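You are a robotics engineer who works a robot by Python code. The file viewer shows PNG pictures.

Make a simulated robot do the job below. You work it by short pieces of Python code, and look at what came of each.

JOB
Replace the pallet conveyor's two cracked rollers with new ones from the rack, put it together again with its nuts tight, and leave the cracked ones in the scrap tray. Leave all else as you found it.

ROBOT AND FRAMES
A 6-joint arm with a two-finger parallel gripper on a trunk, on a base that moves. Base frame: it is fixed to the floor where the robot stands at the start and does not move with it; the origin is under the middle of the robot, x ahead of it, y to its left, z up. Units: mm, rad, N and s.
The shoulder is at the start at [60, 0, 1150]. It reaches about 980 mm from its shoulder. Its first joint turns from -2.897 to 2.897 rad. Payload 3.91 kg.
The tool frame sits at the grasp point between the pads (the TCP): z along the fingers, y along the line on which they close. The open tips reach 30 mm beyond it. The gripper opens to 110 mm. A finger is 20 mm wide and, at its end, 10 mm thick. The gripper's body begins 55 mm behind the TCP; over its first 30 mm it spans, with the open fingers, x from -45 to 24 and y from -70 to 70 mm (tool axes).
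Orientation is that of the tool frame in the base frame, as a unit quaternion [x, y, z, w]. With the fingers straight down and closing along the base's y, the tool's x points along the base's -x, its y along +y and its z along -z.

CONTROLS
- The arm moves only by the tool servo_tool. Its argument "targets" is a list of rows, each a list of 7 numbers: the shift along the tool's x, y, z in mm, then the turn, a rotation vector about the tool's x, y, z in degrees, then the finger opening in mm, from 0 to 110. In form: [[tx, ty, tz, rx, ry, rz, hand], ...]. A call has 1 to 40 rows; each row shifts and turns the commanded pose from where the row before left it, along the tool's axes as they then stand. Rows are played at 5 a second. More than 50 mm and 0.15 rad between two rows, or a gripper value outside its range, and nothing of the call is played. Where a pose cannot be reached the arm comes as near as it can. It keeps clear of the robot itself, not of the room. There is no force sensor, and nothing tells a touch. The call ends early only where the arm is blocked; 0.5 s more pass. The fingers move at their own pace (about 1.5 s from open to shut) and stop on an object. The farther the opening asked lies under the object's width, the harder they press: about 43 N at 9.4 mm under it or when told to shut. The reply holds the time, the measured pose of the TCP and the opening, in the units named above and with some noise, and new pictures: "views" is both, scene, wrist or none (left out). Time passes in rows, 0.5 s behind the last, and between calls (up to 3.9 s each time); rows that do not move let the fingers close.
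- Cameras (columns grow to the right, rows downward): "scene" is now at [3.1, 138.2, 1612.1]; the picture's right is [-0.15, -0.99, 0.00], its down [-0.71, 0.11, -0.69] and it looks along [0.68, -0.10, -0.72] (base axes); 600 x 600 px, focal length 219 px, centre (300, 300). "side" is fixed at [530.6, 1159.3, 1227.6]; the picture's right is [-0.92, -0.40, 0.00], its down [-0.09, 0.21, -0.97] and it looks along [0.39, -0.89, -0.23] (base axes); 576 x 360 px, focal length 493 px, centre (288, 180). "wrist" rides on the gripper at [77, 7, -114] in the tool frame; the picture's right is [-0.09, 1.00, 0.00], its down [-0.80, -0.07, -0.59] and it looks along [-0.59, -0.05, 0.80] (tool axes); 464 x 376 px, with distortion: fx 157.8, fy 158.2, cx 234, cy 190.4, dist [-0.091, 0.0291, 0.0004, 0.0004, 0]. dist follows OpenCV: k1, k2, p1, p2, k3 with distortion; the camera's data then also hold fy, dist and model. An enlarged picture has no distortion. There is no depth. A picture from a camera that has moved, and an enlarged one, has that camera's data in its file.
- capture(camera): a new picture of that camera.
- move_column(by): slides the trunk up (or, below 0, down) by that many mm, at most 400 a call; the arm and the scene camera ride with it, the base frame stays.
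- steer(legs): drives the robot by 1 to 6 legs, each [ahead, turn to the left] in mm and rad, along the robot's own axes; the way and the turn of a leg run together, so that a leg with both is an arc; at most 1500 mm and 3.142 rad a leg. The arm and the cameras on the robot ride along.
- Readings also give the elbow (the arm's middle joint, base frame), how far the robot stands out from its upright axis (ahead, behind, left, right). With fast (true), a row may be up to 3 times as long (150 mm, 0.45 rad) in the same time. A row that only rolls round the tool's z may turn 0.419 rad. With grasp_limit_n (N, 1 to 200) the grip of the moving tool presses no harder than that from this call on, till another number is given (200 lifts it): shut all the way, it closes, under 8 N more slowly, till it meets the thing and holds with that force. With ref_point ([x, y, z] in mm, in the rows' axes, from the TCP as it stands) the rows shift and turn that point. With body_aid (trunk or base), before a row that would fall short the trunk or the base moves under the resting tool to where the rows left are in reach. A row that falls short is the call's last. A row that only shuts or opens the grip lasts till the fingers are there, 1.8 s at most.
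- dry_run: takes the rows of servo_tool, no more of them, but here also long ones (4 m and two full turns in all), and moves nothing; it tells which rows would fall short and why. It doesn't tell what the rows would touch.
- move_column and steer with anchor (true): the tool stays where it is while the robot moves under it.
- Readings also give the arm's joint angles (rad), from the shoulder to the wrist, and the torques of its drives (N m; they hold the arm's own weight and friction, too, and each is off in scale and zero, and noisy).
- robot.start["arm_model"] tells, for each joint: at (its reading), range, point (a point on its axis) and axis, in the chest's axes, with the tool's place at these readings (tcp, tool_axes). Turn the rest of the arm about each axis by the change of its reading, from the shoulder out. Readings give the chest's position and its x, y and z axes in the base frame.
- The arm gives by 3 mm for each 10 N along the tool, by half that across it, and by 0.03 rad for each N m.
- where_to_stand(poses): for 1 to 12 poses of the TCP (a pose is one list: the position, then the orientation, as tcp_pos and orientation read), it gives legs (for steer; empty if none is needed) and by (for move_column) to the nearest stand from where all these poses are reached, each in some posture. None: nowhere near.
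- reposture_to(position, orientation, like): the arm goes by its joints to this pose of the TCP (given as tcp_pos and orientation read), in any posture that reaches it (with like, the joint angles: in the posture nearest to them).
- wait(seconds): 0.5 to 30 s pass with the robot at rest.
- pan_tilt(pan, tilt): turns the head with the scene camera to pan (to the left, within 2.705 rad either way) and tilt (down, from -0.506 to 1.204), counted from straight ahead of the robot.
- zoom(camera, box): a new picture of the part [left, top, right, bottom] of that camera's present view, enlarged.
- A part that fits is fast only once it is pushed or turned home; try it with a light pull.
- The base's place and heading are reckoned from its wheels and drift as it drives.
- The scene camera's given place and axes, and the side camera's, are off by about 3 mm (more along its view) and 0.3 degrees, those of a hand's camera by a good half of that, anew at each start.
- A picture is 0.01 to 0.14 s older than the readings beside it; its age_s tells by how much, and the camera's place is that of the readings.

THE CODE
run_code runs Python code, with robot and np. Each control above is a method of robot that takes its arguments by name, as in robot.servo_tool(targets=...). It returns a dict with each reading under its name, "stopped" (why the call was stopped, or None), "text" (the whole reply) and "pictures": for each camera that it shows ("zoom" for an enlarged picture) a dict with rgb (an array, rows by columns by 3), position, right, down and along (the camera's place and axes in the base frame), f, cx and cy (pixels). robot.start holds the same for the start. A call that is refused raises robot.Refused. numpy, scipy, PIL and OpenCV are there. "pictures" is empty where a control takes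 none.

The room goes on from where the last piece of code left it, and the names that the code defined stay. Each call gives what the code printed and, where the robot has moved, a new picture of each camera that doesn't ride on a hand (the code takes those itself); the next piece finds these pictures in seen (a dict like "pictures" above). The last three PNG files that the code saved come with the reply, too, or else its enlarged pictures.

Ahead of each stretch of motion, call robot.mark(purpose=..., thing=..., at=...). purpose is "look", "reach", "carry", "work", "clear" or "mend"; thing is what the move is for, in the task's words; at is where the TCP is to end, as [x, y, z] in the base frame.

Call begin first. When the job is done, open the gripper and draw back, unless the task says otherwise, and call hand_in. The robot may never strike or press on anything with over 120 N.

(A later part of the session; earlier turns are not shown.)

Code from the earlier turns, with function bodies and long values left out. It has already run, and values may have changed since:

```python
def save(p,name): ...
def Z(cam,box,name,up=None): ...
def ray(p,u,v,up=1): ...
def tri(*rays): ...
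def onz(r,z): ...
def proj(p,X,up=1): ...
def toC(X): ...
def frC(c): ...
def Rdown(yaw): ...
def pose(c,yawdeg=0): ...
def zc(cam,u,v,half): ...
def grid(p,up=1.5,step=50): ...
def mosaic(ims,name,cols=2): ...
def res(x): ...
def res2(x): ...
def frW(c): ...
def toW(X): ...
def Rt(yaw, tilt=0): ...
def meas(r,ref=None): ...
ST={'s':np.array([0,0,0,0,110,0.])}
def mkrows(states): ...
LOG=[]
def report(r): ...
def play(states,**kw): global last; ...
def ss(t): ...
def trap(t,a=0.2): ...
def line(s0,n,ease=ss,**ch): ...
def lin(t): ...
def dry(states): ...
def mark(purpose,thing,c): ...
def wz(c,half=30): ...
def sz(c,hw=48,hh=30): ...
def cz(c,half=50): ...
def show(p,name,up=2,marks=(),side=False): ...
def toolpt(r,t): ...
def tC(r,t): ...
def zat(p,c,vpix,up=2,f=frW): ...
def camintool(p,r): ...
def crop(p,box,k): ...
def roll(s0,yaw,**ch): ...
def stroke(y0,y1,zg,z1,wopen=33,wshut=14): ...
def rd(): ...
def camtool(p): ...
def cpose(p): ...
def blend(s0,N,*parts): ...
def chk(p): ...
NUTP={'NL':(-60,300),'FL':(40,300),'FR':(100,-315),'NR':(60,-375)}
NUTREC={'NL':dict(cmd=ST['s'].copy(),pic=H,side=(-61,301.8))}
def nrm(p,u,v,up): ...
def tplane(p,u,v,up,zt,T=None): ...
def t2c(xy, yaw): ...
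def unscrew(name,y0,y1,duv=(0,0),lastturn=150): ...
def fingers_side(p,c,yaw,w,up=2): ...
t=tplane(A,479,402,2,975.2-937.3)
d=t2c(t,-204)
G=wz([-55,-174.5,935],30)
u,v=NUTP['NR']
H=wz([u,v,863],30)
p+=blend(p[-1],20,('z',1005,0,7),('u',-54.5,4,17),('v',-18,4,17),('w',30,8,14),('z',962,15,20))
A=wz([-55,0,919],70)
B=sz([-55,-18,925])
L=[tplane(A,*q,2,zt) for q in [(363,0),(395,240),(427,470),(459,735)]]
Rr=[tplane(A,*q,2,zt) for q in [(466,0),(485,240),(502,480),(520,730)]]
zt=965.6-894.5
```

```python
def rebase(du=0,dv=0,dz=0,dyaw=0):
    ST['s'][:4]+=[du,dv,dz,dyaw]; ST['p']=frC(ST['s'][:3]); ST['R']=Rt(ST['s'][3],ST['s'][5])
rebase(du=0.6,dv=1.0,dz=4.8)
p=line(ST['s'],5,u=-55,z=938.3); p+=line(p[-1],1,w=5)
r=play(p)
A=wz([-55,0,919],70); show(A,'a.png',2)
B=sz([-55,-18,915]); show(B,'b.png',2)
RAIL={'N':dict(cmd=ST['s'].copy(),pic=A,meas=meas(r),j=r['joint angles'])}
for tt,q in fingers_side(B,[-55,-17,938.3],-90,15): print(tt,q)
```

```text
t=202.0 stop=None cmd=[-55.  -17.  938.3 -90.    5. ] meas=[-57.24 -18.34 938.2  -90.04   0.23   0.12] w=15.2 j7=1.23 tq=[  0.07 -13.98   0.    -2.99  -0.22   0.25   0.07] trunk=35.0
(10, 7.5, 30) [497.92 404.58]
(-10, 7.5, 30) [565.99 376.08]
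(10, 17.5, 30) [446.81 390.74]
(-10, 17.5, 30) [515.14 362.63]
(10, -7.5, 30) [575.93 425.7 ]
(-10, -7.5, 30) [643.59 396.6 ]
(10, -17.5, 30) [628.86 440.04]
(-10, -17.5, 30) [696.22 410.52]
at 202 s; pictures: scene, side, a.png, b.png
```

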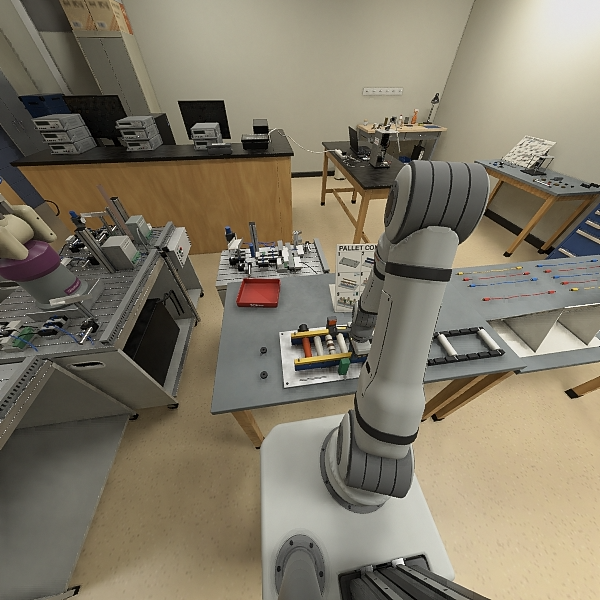

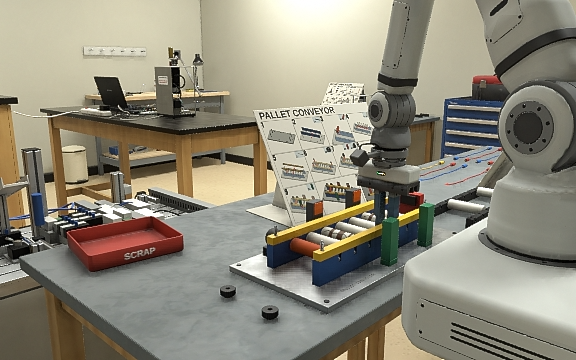

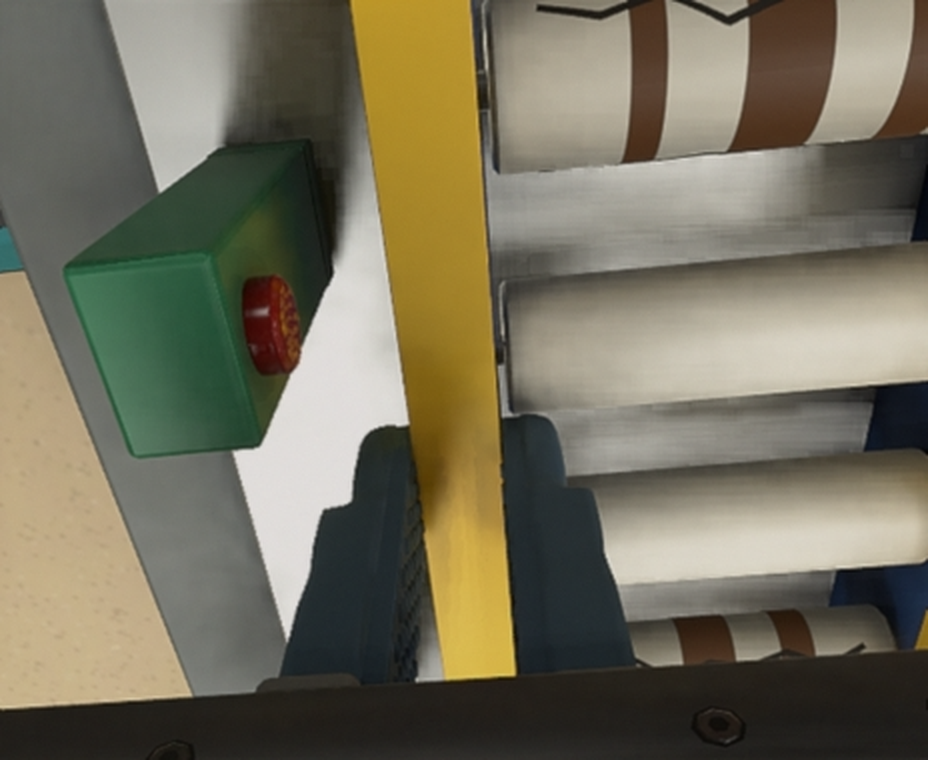

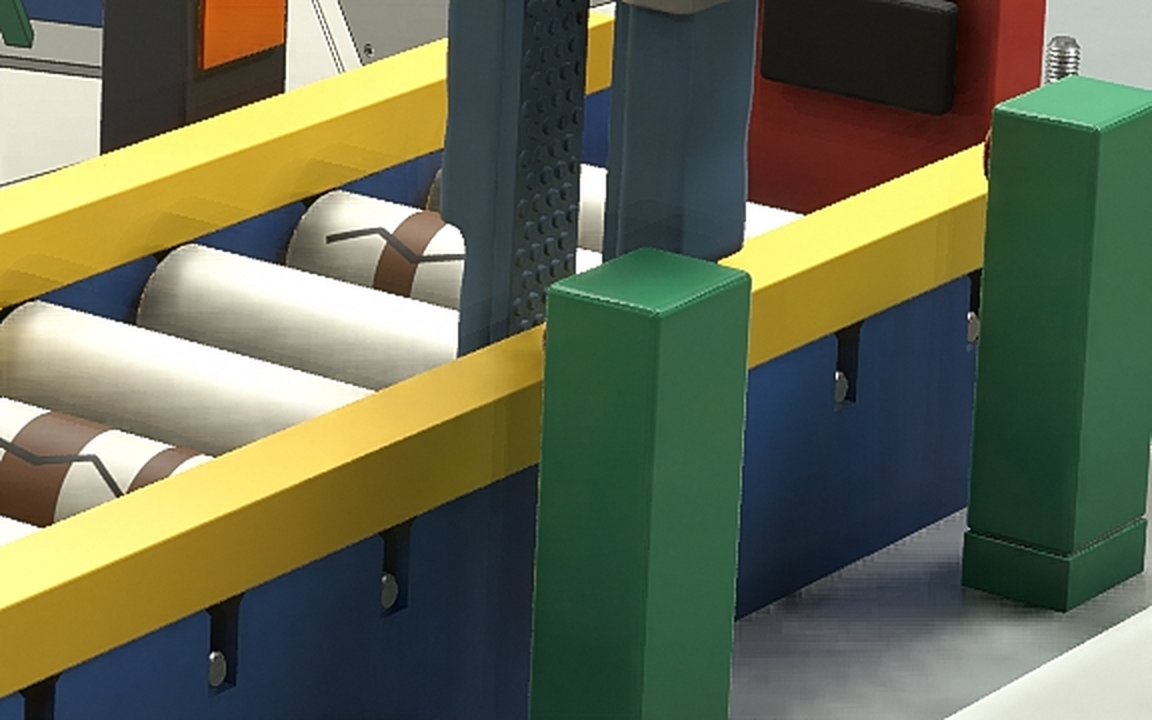

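```python
def ends(u,z=930):
    return sz([u,174.5,z]),sz([u,-174.5,z])
REF={'N0':ends(-55),'F0':ends(55)}
mark('carry','near rail',[160,185,883])
r=play(line(ST['s'],6,z=975))
e=ends(-55); REF['N1']=e; show(e[0],'a.png',2); show(e[1],'b.png',2)
```

```text
t=203.5 stop=None cmd=[-55. -17. 975. -90.   5.] meas=[-56.25 -16.69 974.2  -90.04   0.23   0.12] w=15.1 j7=1.241 tq=[  0.56 -13.25   0.07  -4.71  -0.08   0.07   0.02] trunk=35.0
at 204 s; pictures: scene, side, a.png, b.png
```

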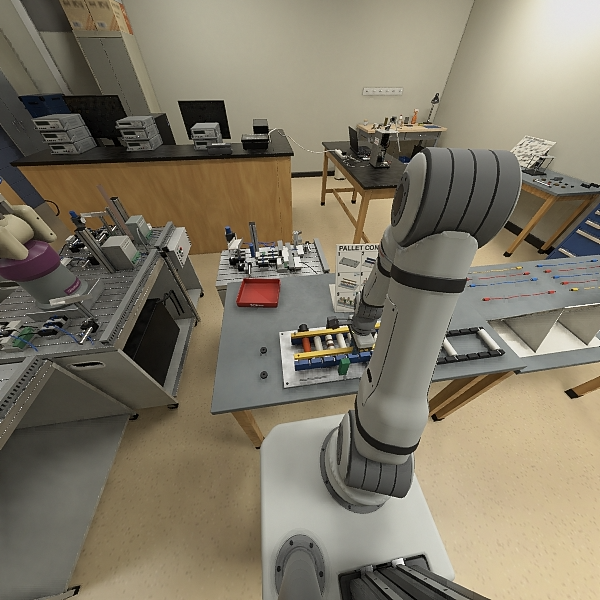

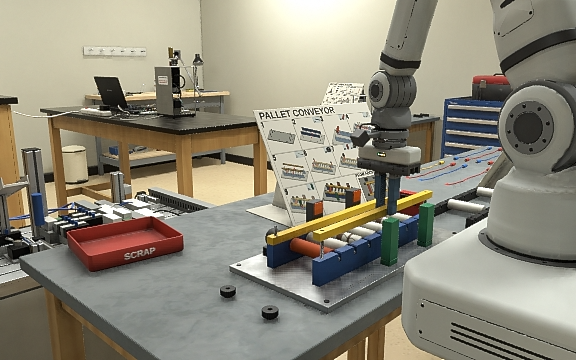

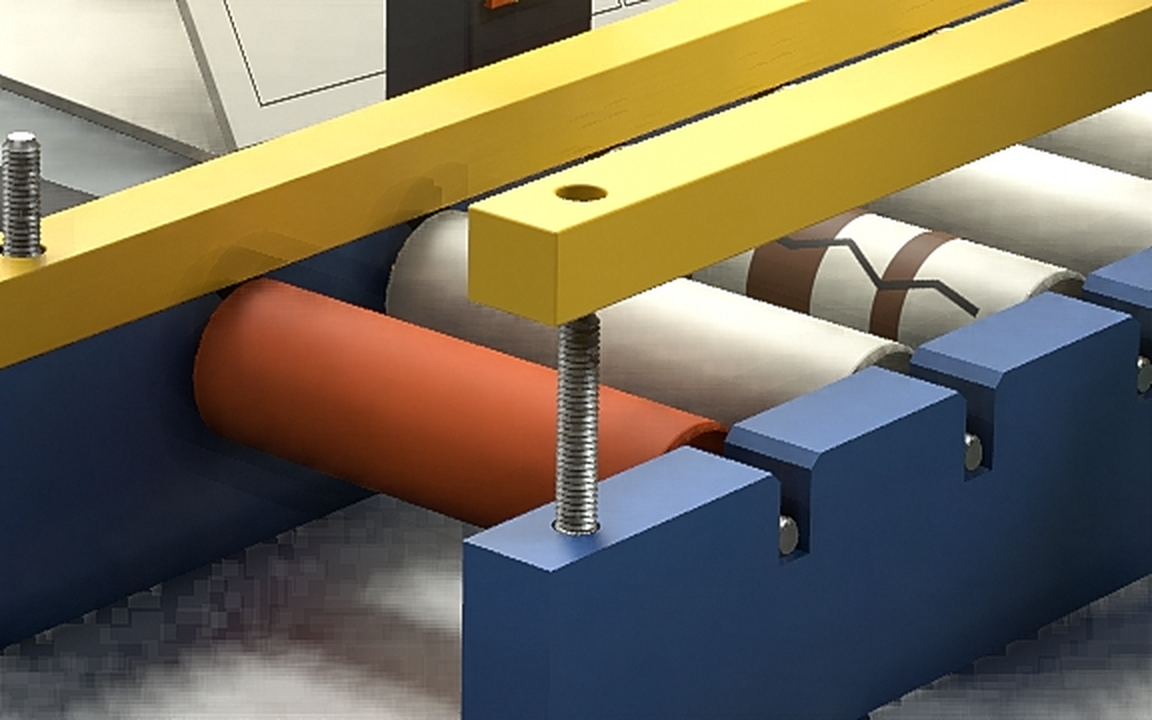

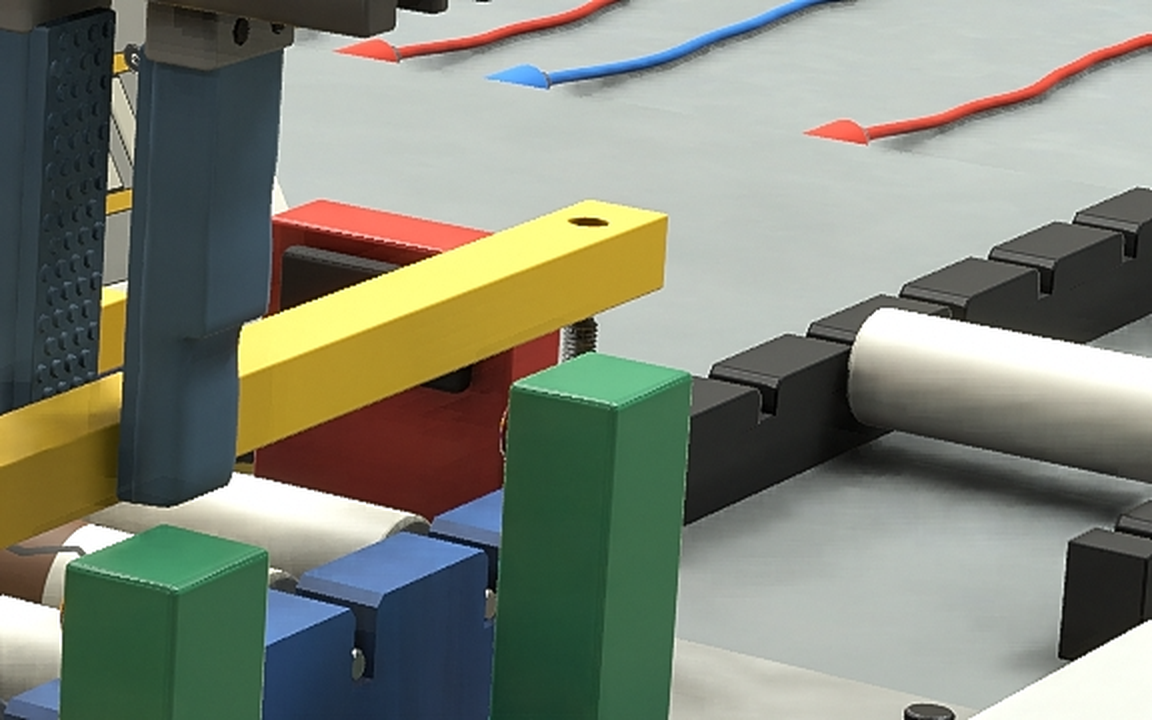

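```python
mark('carry','near rail',[212,195,882])
p=blend(ST['s'],22,('z',1005,0,4),('u',212,2,15),('v',195,2,14),('z',892,12,19),('z',882,18,22))
chk(p); r=play(p)
RAIL['N']['put']=ST['s'].copy(); RAIL['N']['putmeas']=meas(r); RAIL['N']['putj']=r['joint angles']
B=sz([212,386,860]); show(B,'a.png',1.5); B2=sz([212,195,865]); show(B2,'b.png',1.5)
```

```text
rows 22 max step 40.4 max roll 0.0
t=208.3 stop=None cmd=[212. 195. 882. -90.   5.] meas=[210.06 193.38 880.7  -90.04   0.     0.  ] w=15.1 j7=1.758 tq=[  0.81 -25.98  -0.18  -6.2   -0.02  -0.15  -0.02] trunk=35.0
at 208 s; pictures: scene, side, a.png, b.png
```

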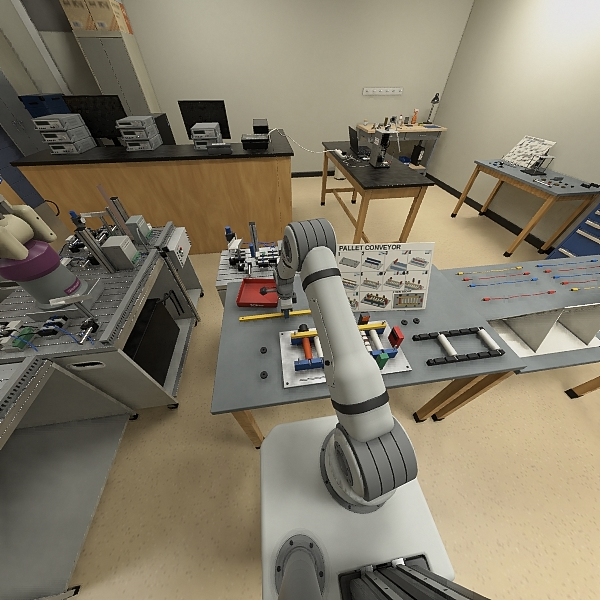

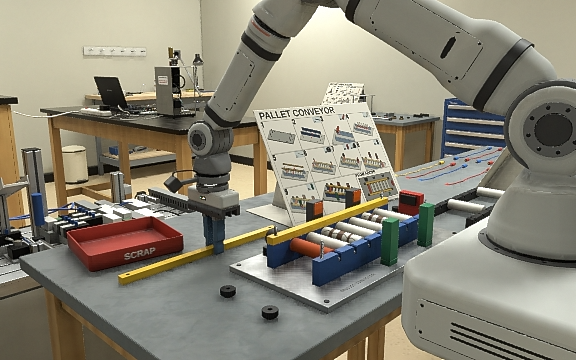

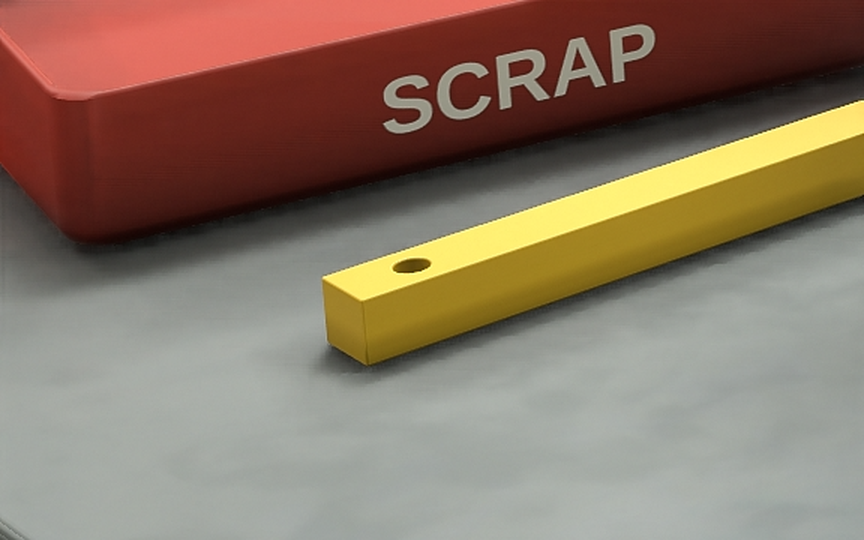

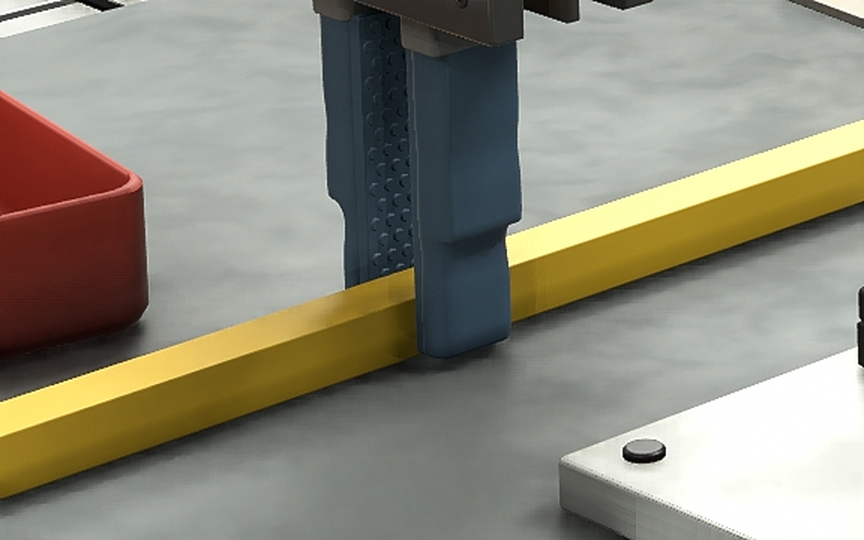

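```python
print('hole',toW(onz(ray(B,412,266,1.5),863.6)))
RAIL['N']['sidepic']=B
mark('reach','far rail',[55,-17,938])
p=line(ST['s'],1,w=30)
p+=blend(p[-1],16,('z',1000,0,7),('u',55,4,14),('v',-17,4,14),('z',964,12,16))
chk(p); r=play(p)
A=wz([55,0,919],70); show(A,'a.png',2)
B=sz([55,-18,925]); show(B,'b.png',2)
for tt,q in fingers_side(B,[55,-17,964],-90,29.7): print(tt,q)
B3=sz([212,386,860]); print('moved',np.abs(B3['rgb'].astype(int)-RAIL['N']['sidepic']['rgb']).mean())
mosaic([crop(x,(200,150,320,260),4) for x in (RAIL['N']['sidepic'],B3)],'c.png')
```

```text
hole [209.17 391.51 863.6 ]
rows 17 max step 39.0 max roll 0.0
t=212.5 stop=None cmd=[ 55. -17. 964. -90.  30.] meas=[ 53.49 -18.17 964.5  -90.04   0.     0.  ] w=30.1 j7=1.332 tq=[  0.14 -17.89  -0.37  -5.06  -0.09  -0.13   0.06] trunk=35.0
(10, 14.85, 30) [471.79 307.27]
(-10, 14.85, 30) [542.49 284.6 ]
(10, 24.85, 30) [427.82 296.27]
(-10, 24.85, 30) [498.65 273.88]
(10, -14.85, 30) [605.79 340.81]
(-10, -14.85, 30) [676.05 317.25]
(10, -24.85, 30) [652.1  352.41]
(-10, -24.85, 30) [722.19 328.53]
moved 8.498664158950618
c.png tile 480 440
at 213 s; pictures: scene, side, a.png, b.png, c.png
```

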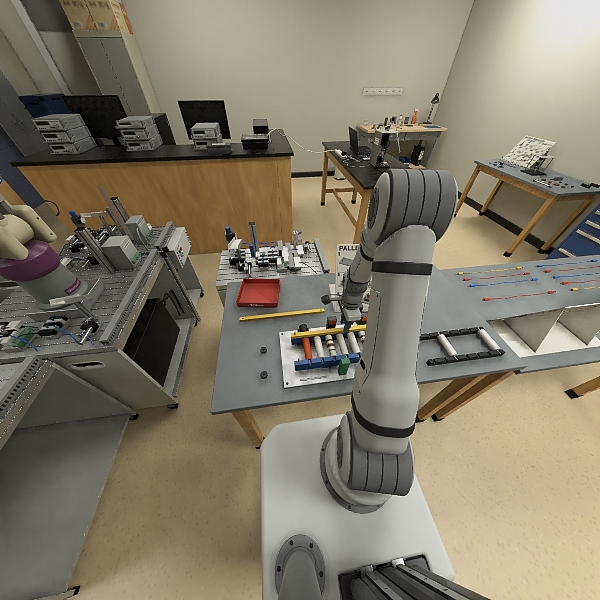

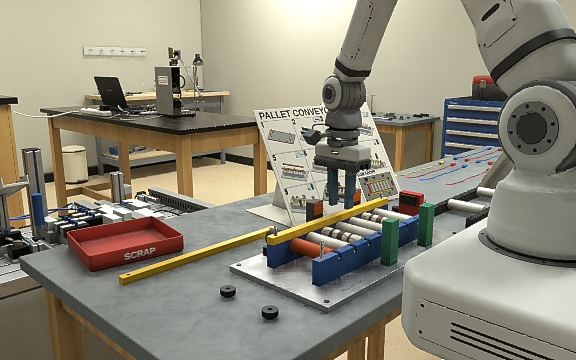

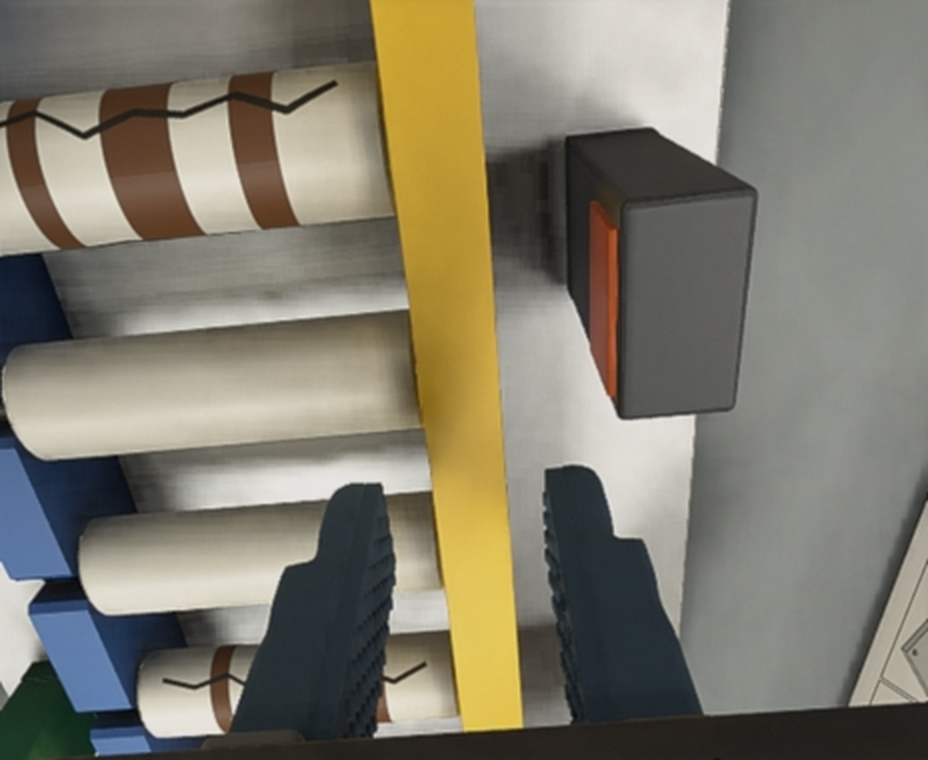

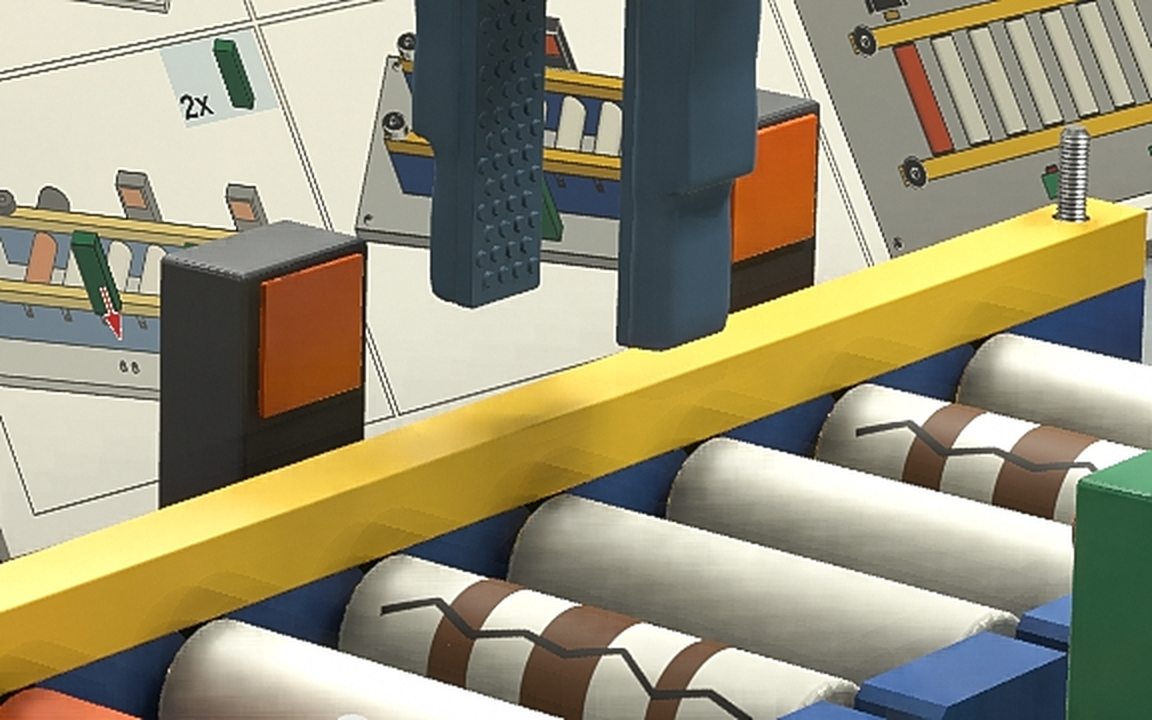

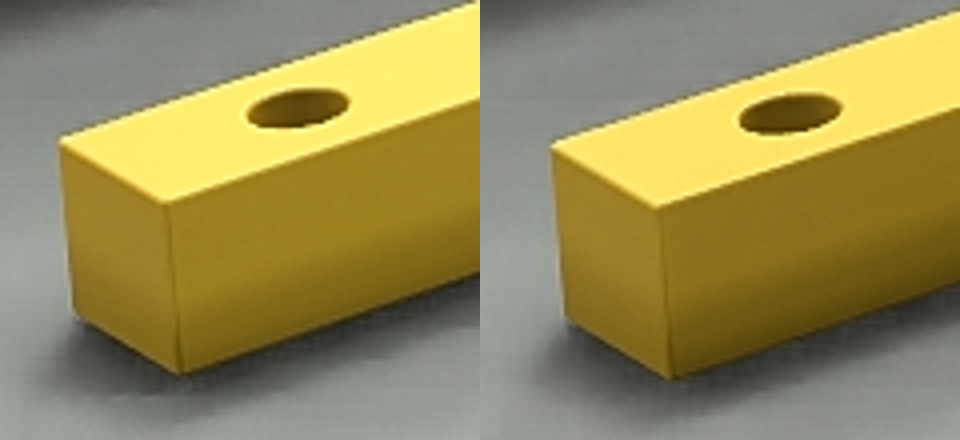

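```python
zt=964-919.2
L=np.array([tplane(A,*q,2,zt) for q in [(371,0),(401,250),(430,480),(461,730)]]); Rr=np.array([tplane(A,*q,2,zt) for q in [(474,0),(492,250),(507,480),(523,728)]])
print(L,Rr,sep='\n'); dy=(L[:,1].mean()+Rr[:,1].mean())/2; print(dy)
p=line(ST['s'],5,u=55+dy,z=938.5); p+=line(p[-1],1,w=5)
r=play(p)
A=wz([55,0,919],70); B=sz([55,-18,915]); show(B,'c.png',1.5)
RAIL['F']=dict(cmd=ST['s'].copy(),pic=A,meas=meas(r),j=r['joint angles'],side=B)
assert 14<r['gripper_width']<16.5
mark('carry','far rail',[160,195,882])
r=play(line(ST['s'],6,z=975))
e=ends(55); REF['F1']=e; show(e[0],'a.png',2); show(e[1],'b.png',2)
```

```text
[[ 83.42  -7.45  44.8 ]
 [ 47.73  -7.64  44.8 ]
 [  2.3   -7.58  44.8 ]
 [-70.67  -7.62  44.8 ]]
[[ 82.03   8.32  44.8 ]
 [ 46.29   8.65  44.8 ]
 [  0.86   8.73  44.8 ]
 [-71.4    8.81  44.8 ]]
0.5265926040545286
t=214.5 stop=None cmd=[ 55.53 -17.   938.5  -90.     5.  ] meas=[ 53.52 -17.09 939.4  -90.04   0.     0.  ] w=15.2 j7=1.335 tq=[  0.27 -18.33   0.3   -4.85  -0.09  -0.15   0.04] trunk=35.0
t=216.0 stop=None cmd=[ 55.53 -17.   975.   -90.     5.  ] meas=[ 54.31 -18.08 974.5  -90.04   0.     0.  ] w=15.2 j7=1.335 tq=[  0.08 -17.8    0.3   -5.69   0.05   0.01   0.04] trunk=35.0
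at 216 s; pictures: scene, side, c.png, a.png, b.png
```

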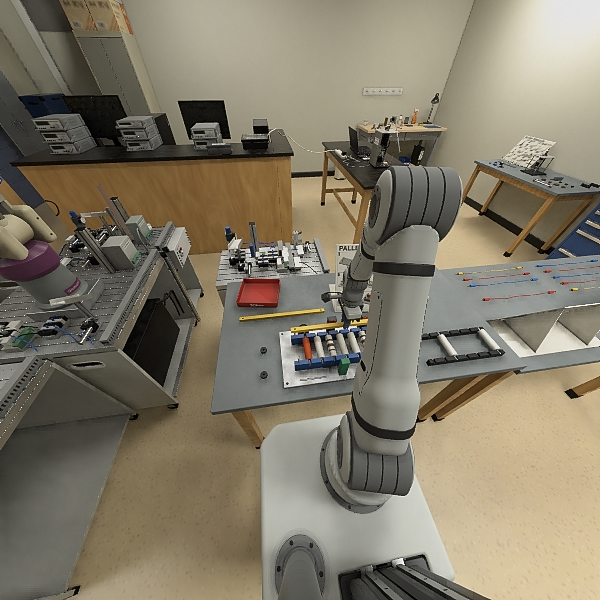

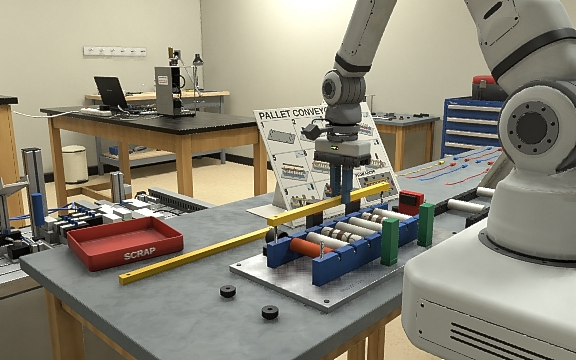

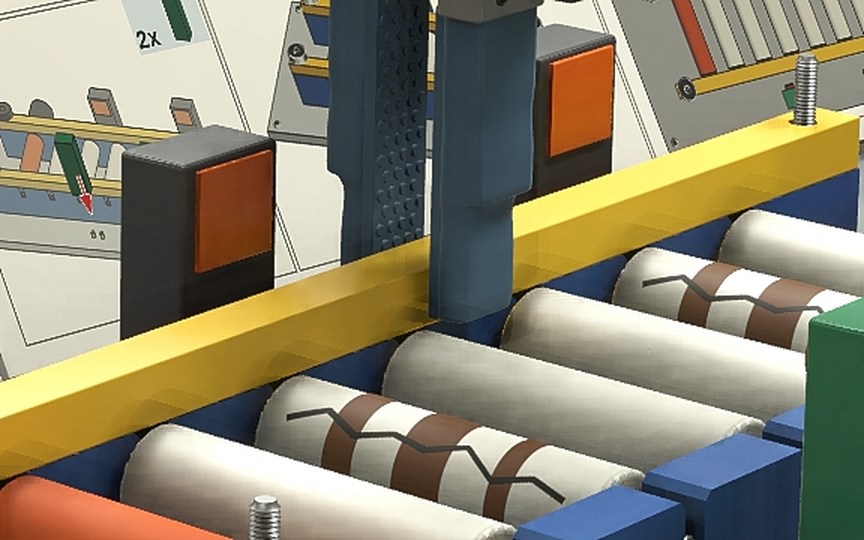

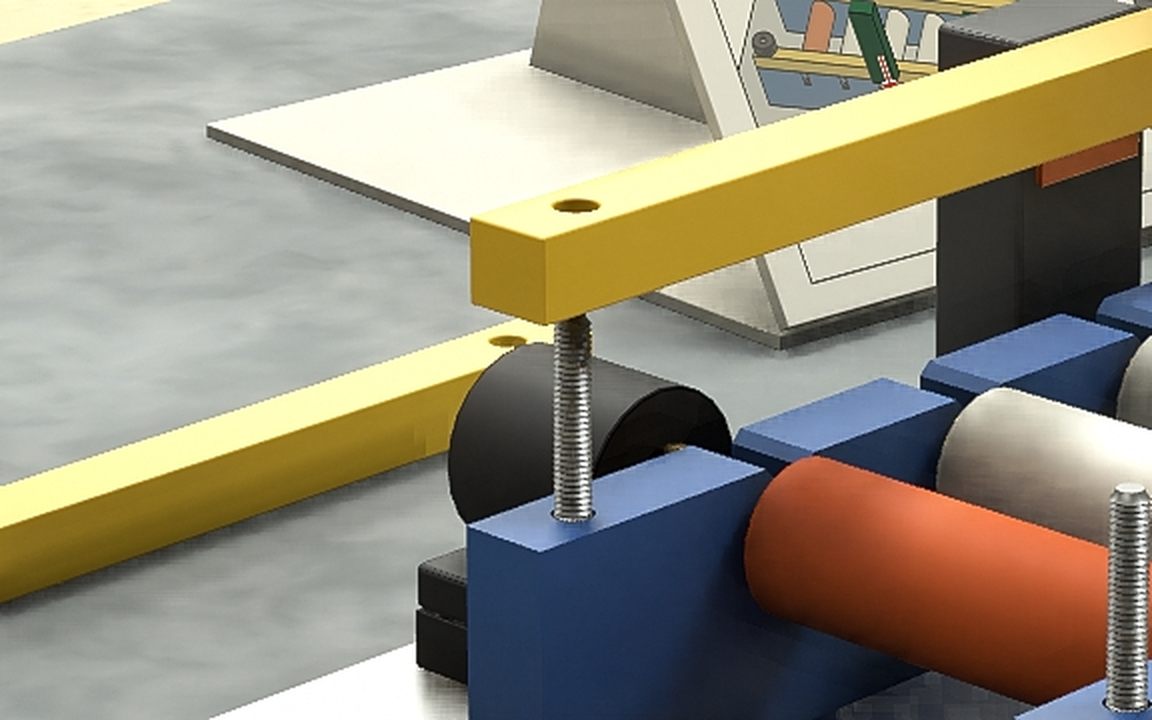

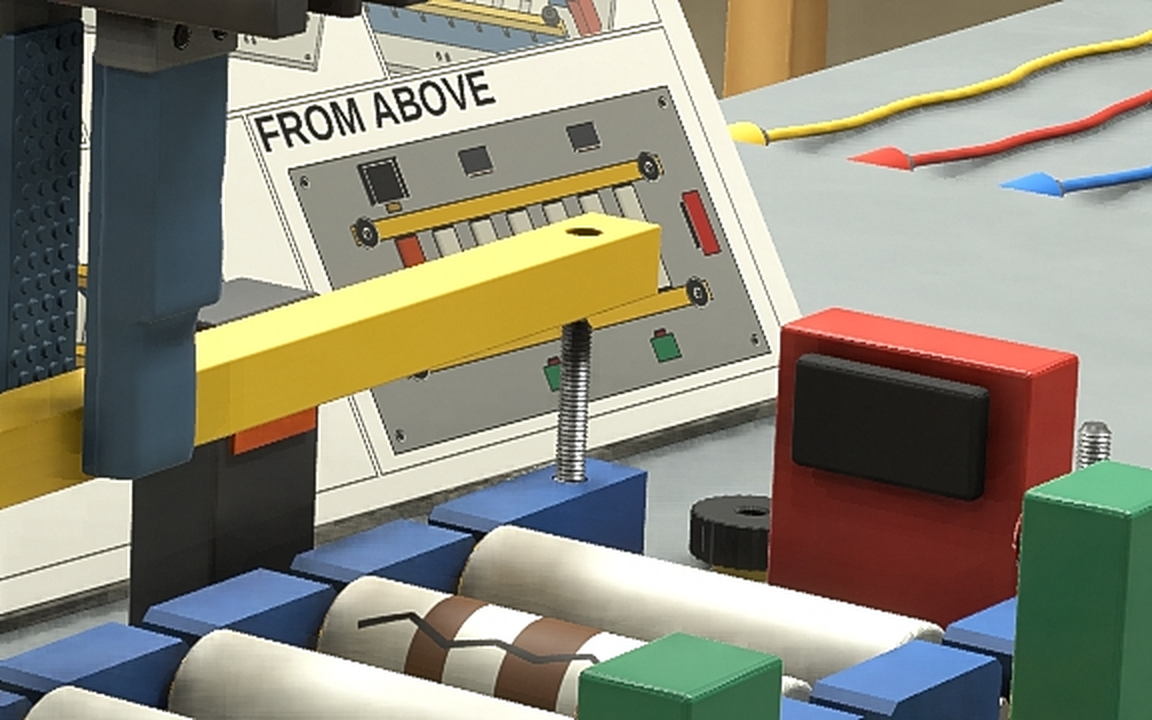

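```python
p=blend(ST['s'],20,('z',1003,0,4),('u',162,2,12),('v',195,2,13),('z',892,10,17),('z',882.3,16,20))
chk(p); r=play(p)
RAIL['F']['put']=ST['s'].copy(); RAIL['F']['putmeas']=meas(r); RAIL['F']['putj']=r['joint angles']
RAIL['F']['sidepic']=sz([162,386,860]); show(RAIL['F']['sidepic'],'c.png',1.5)
mark('reach','left cracked roller',[0,45,918])
p=line(ST['s'],1,w=30)
p+=blend(p[-1],18,('z',1000,0,7),('u',0.5,4,15),('v',45,4,15),('yaw',0,3,17,lambda t:trap(t,0.2)),('w',35,6,12),('z',952,13,18))
chk(p); r=play(p)
A=wz([0,45,900],65); show(A,'a.png',2)
B=sz([0,45,915]); show(B,'b.png',2)
for tt,q in fingers_side(B,[0,45,952],0,35): print(tt,q)
```

```text
rows 20 max step 32.9 max roll 0.0
t=220.5 stop=None cmd=[162.  195.  882.3 -90.    5. ] meas=[161.27 191.52 881.4  -90.04   0.     0.  ] w=15.2 j7=1.773 tq=[  0.76 -23.09   0.13  -5.72   0.26  -0.19  -0.24] trunk=35.0
rows 19 max step 30.0 max roll 8.0
t=225.2 stop=None cmd=[  0.5  45.  952.    0.   35. ] meas=[ -2.26  43.4  951.2   -0.18   0.21   0.15] w=34.1 j7=-0.119 tq=[ -0.03 -15.    -0.08  -4.59  -0.06  -0.11   0.06] trunk=35.0
(10, 17.5, 30) [559.24 358.12]
(-10, 17.5, 30) [461.15 330.32]
(10, 27.5, 30) [520.18 372.86]
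(-10, 27.5, 30) [421.92 344.64]
(10, -17.5, 30) [691.51 308.23]
(-10, -17.5, 30) [594.04 281.81]
(10, -27.5, 30) [728.08 294.44]
(-10, -27.5, 30) [630.8 268.4]
at 225 s; pictures: scene, side, c.png, a.png, b.png
```

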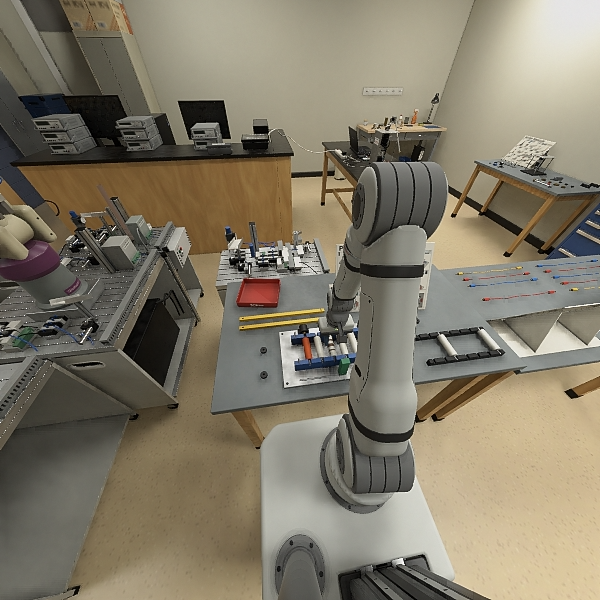

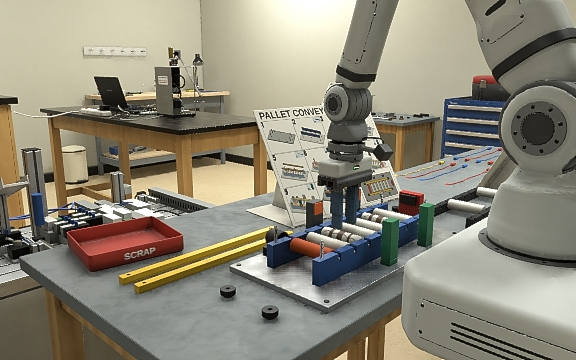

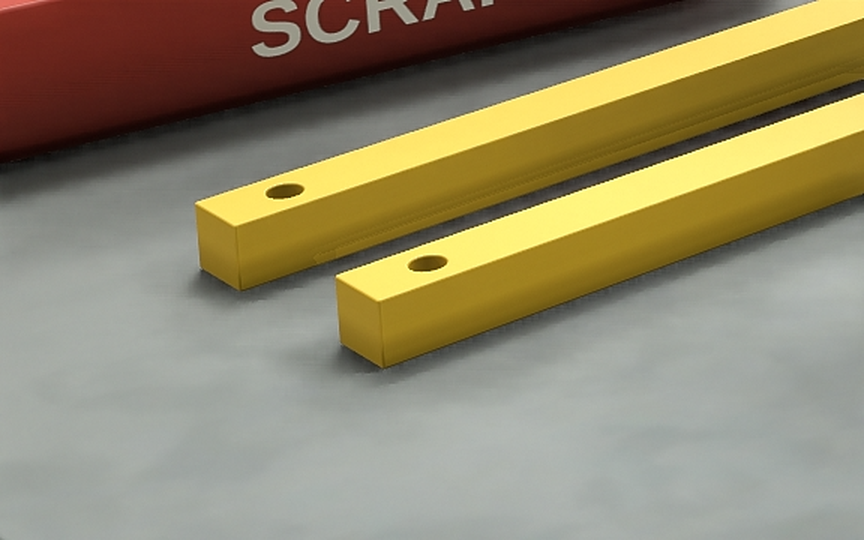

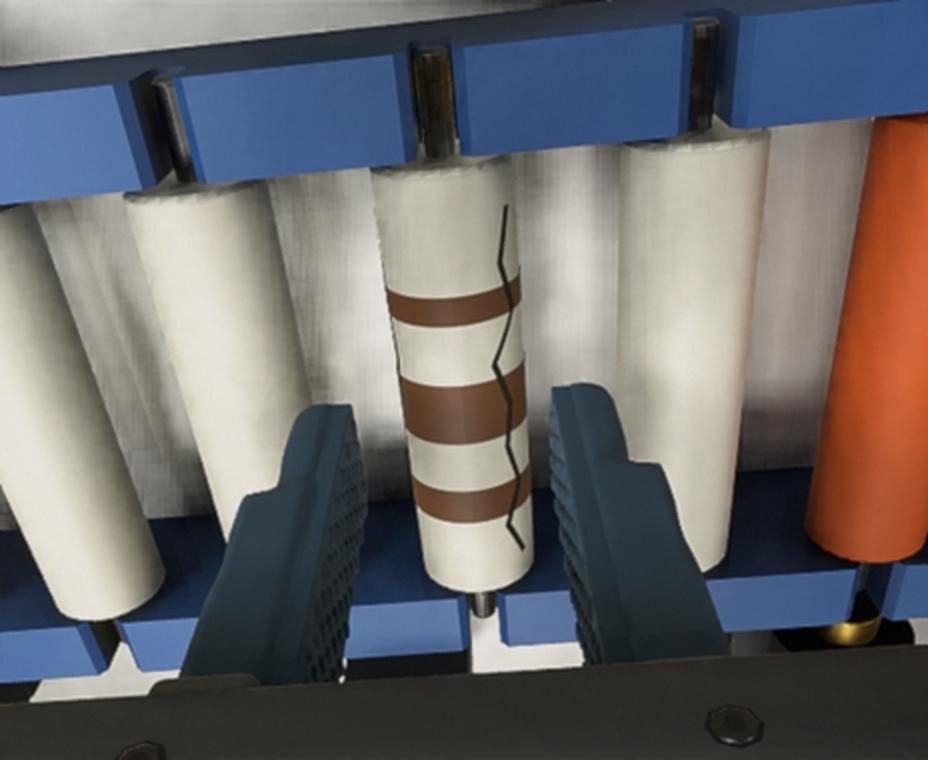

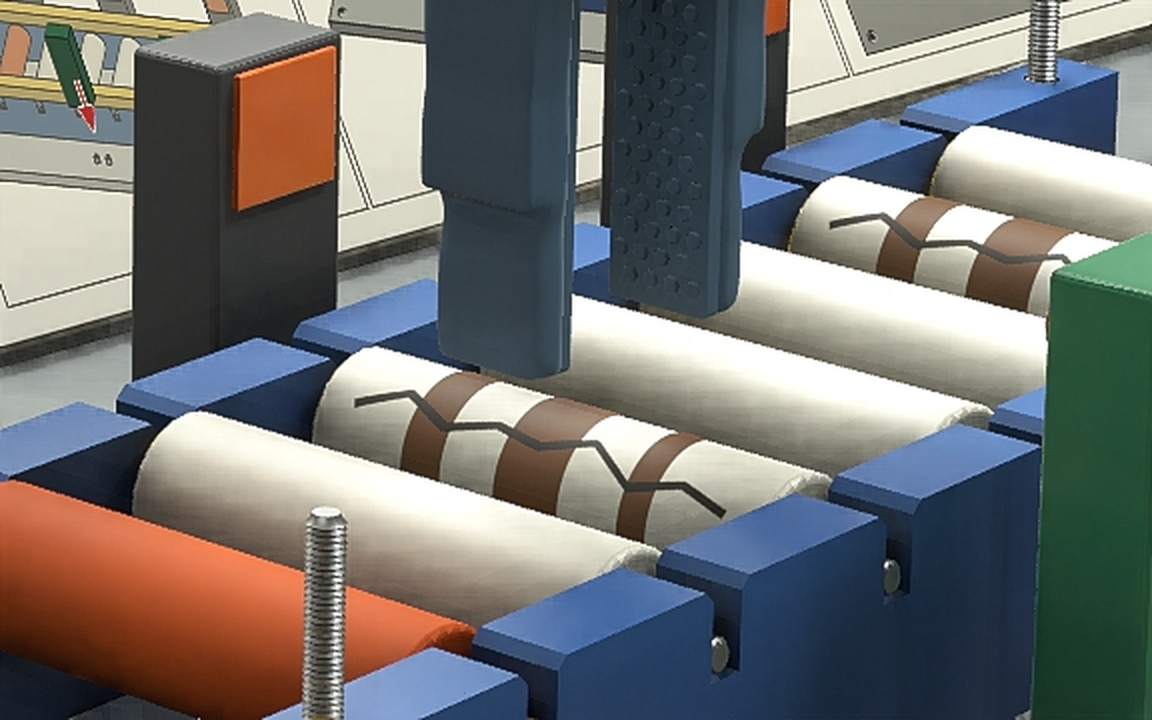

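```python
zt=951.3-905.6
q=np.array([tplane(A,*x,2,zt) for x in [(393,54),(409,165),(464,46),(473,151),(464,600),(466,650),(505,596),(509,645),(686,24),(680,135),(737,11),(730,128),(113,85),(141,191),(173,79),(202,184)]])
print(q)
zt=951.3-894.5
print(np.array([tplane(A,*x,2,zt) for x in [(376,200),(514,190),(400,380),(525,370),(421,540),(533,530),(432,52),(483,610)]]))
```

```text
[[ 61.06  -4.36  45.7 ]
 [ 44.72  -3.77  45.7 ]
 [ 61.17   6.78  45.7 ]
 [ 45.95   7.05  45.7 ]
 [-49.01  -2.15  45.7 ]
 [-64.37  -2.91  45.7 ]
 [-48.67   7.28  45.7 ]
 [-63.68   7.43  45.7 ]
 [ 61.1   41.    45.7 ]
 [ 45.38  41.06  45.7 ]
 [ 62.14  48.63  45.7 ]
 [ 45.73  49.13  45.7 ]
 [ 60.69 -49.3   45.7 ]
 [ 44.63 -49.59  45.7 ]
 [ 60.68 -39.55  45.7 ]
 [ 44.82 -38.99  45.7 ]]
[[ 36.93 -11.2   56.8 ]
 [ 36.45  14.    56.8 ]
 [  1.29 -11.21  56.8 ]
 [  1.23  14.58  56.8 ]
 [-39.15 -11.3   56.8 ]
 [-38.63  14.83  56.8 ]
 [ 59.53   1.4   56.8 ]
 [-61.5    1.67  56.8 ]]
at 225 s; pictures: none, as the robot has not moved
```

```python
rebase(du=-2.1,dv=-1.55,dz=-0.6)
p=line(ST['s'],5,u=0,v=45,z=918.5); p+=line(p[-1],1,w=14)
r=play(p)
A=wz([0,45,900],65); show(A,'a.png',2); ROL={'3':dict(pic=A,meas=meas(r),cmd=ST['s'].copy())}
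B=sz([0,45,905]); show(B,'b.png',2); ROL['3']['side']=B
pc=blend(ST['s'],26,('z',1005,0,7),('u',374,4,20),('v',312,4,19),('yaw',-99,4,21,lambda t:trap(t,0.2)),('tilt',-10,8,20),('z',898,16,23),('z',890,22,26))
chk(pc); rows,_,_=mkrows(pc); print(max(np.linalg.norm(x[3:6]) for x in rows))
dry(pc)
```

```text
t=227.2 stop=None cmd=[  0.   45.  918.5   0.   14. ] meas=[  1.5   45.33 917.3   -0.18   0.21   0.15] w=24.5 j7=-0.11 tq=[ -0.57 -16.98  -0.5   -3.85   0.06   0.07   0.08] trunk=35.0
rows 26 max step 43.9 max roll 7.3
7.383865573672857
every row is in reach
at 227 s; pictures: scene, side, a.png, b.png
```

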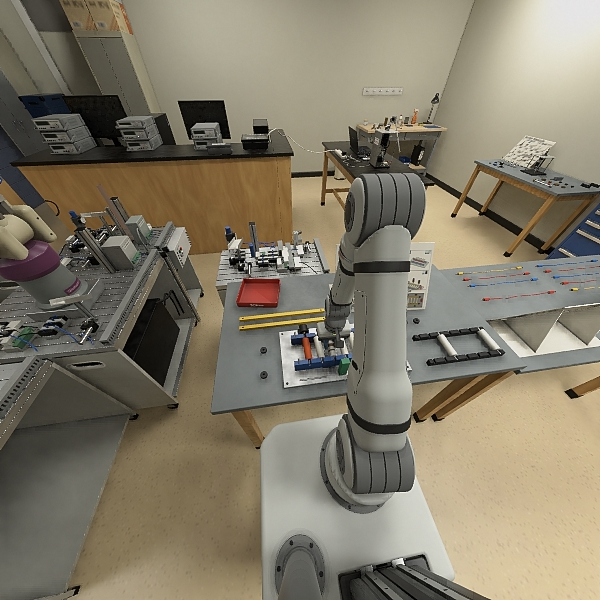

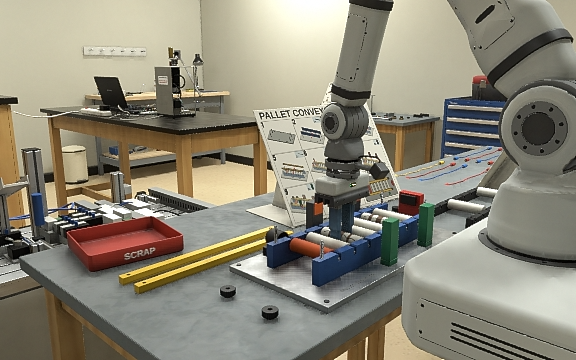

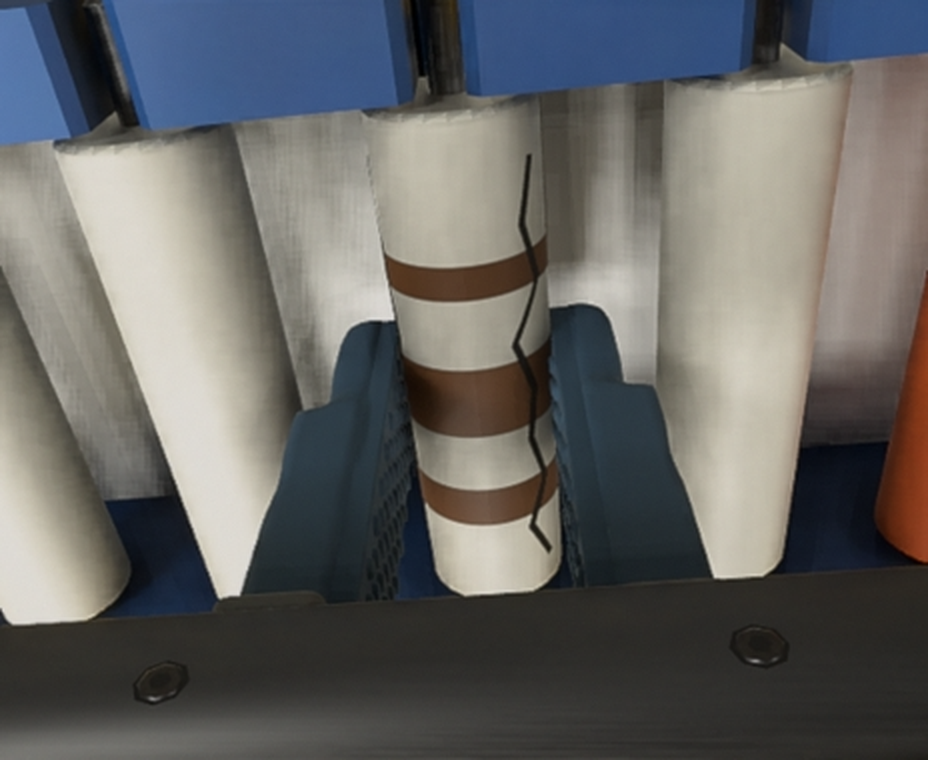

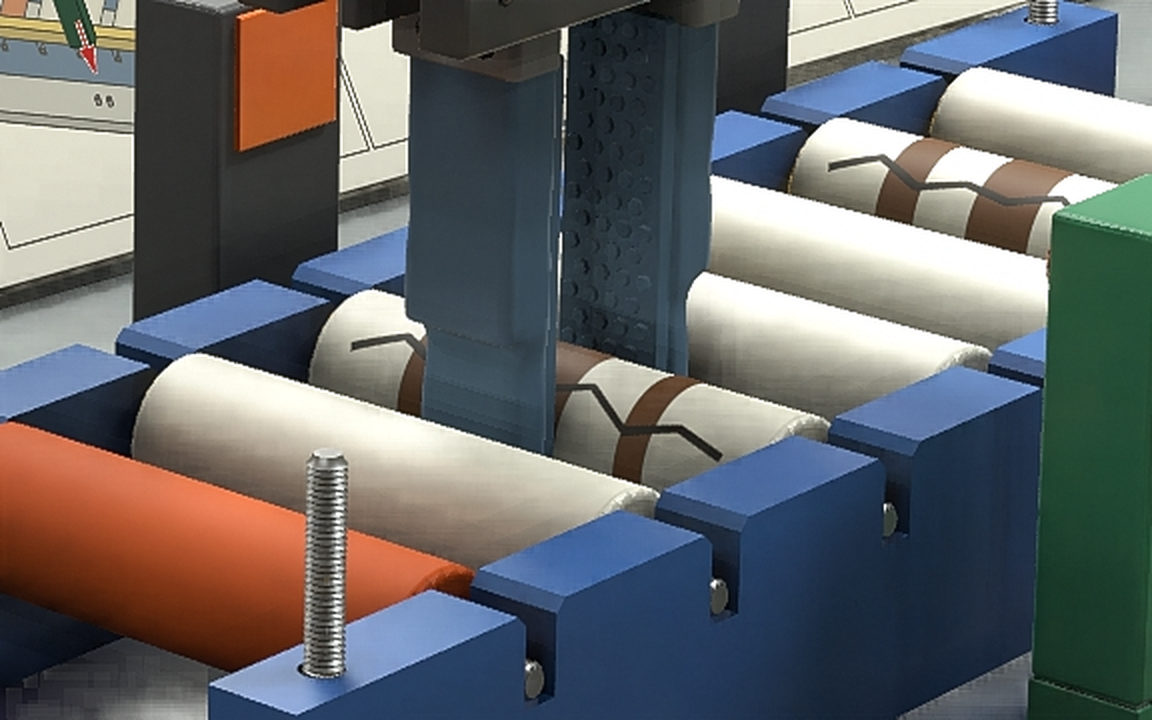

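```python
mark('carry','left cracked roller',[374,312,890])
r=play(pc)
B=sz([370,312,875],72,45); show(B,'b.png',2)
A=wz([374,312,865],90); show(A,'a.png',1.5)
```

```text
t=232.7 stop=None cmd=[374. 312. 890. -99.  14.] meas=[375.88 312.6  889.7  -98.86   9.74  -1.62] w=24.4 j7=2.094 tq=[  0.56 -32.15  -0.03  -8.58  -0.03  -0.36  -0.04] trunk=35.0
at 233 s; pictures: scene, side, b.png, a.png
```

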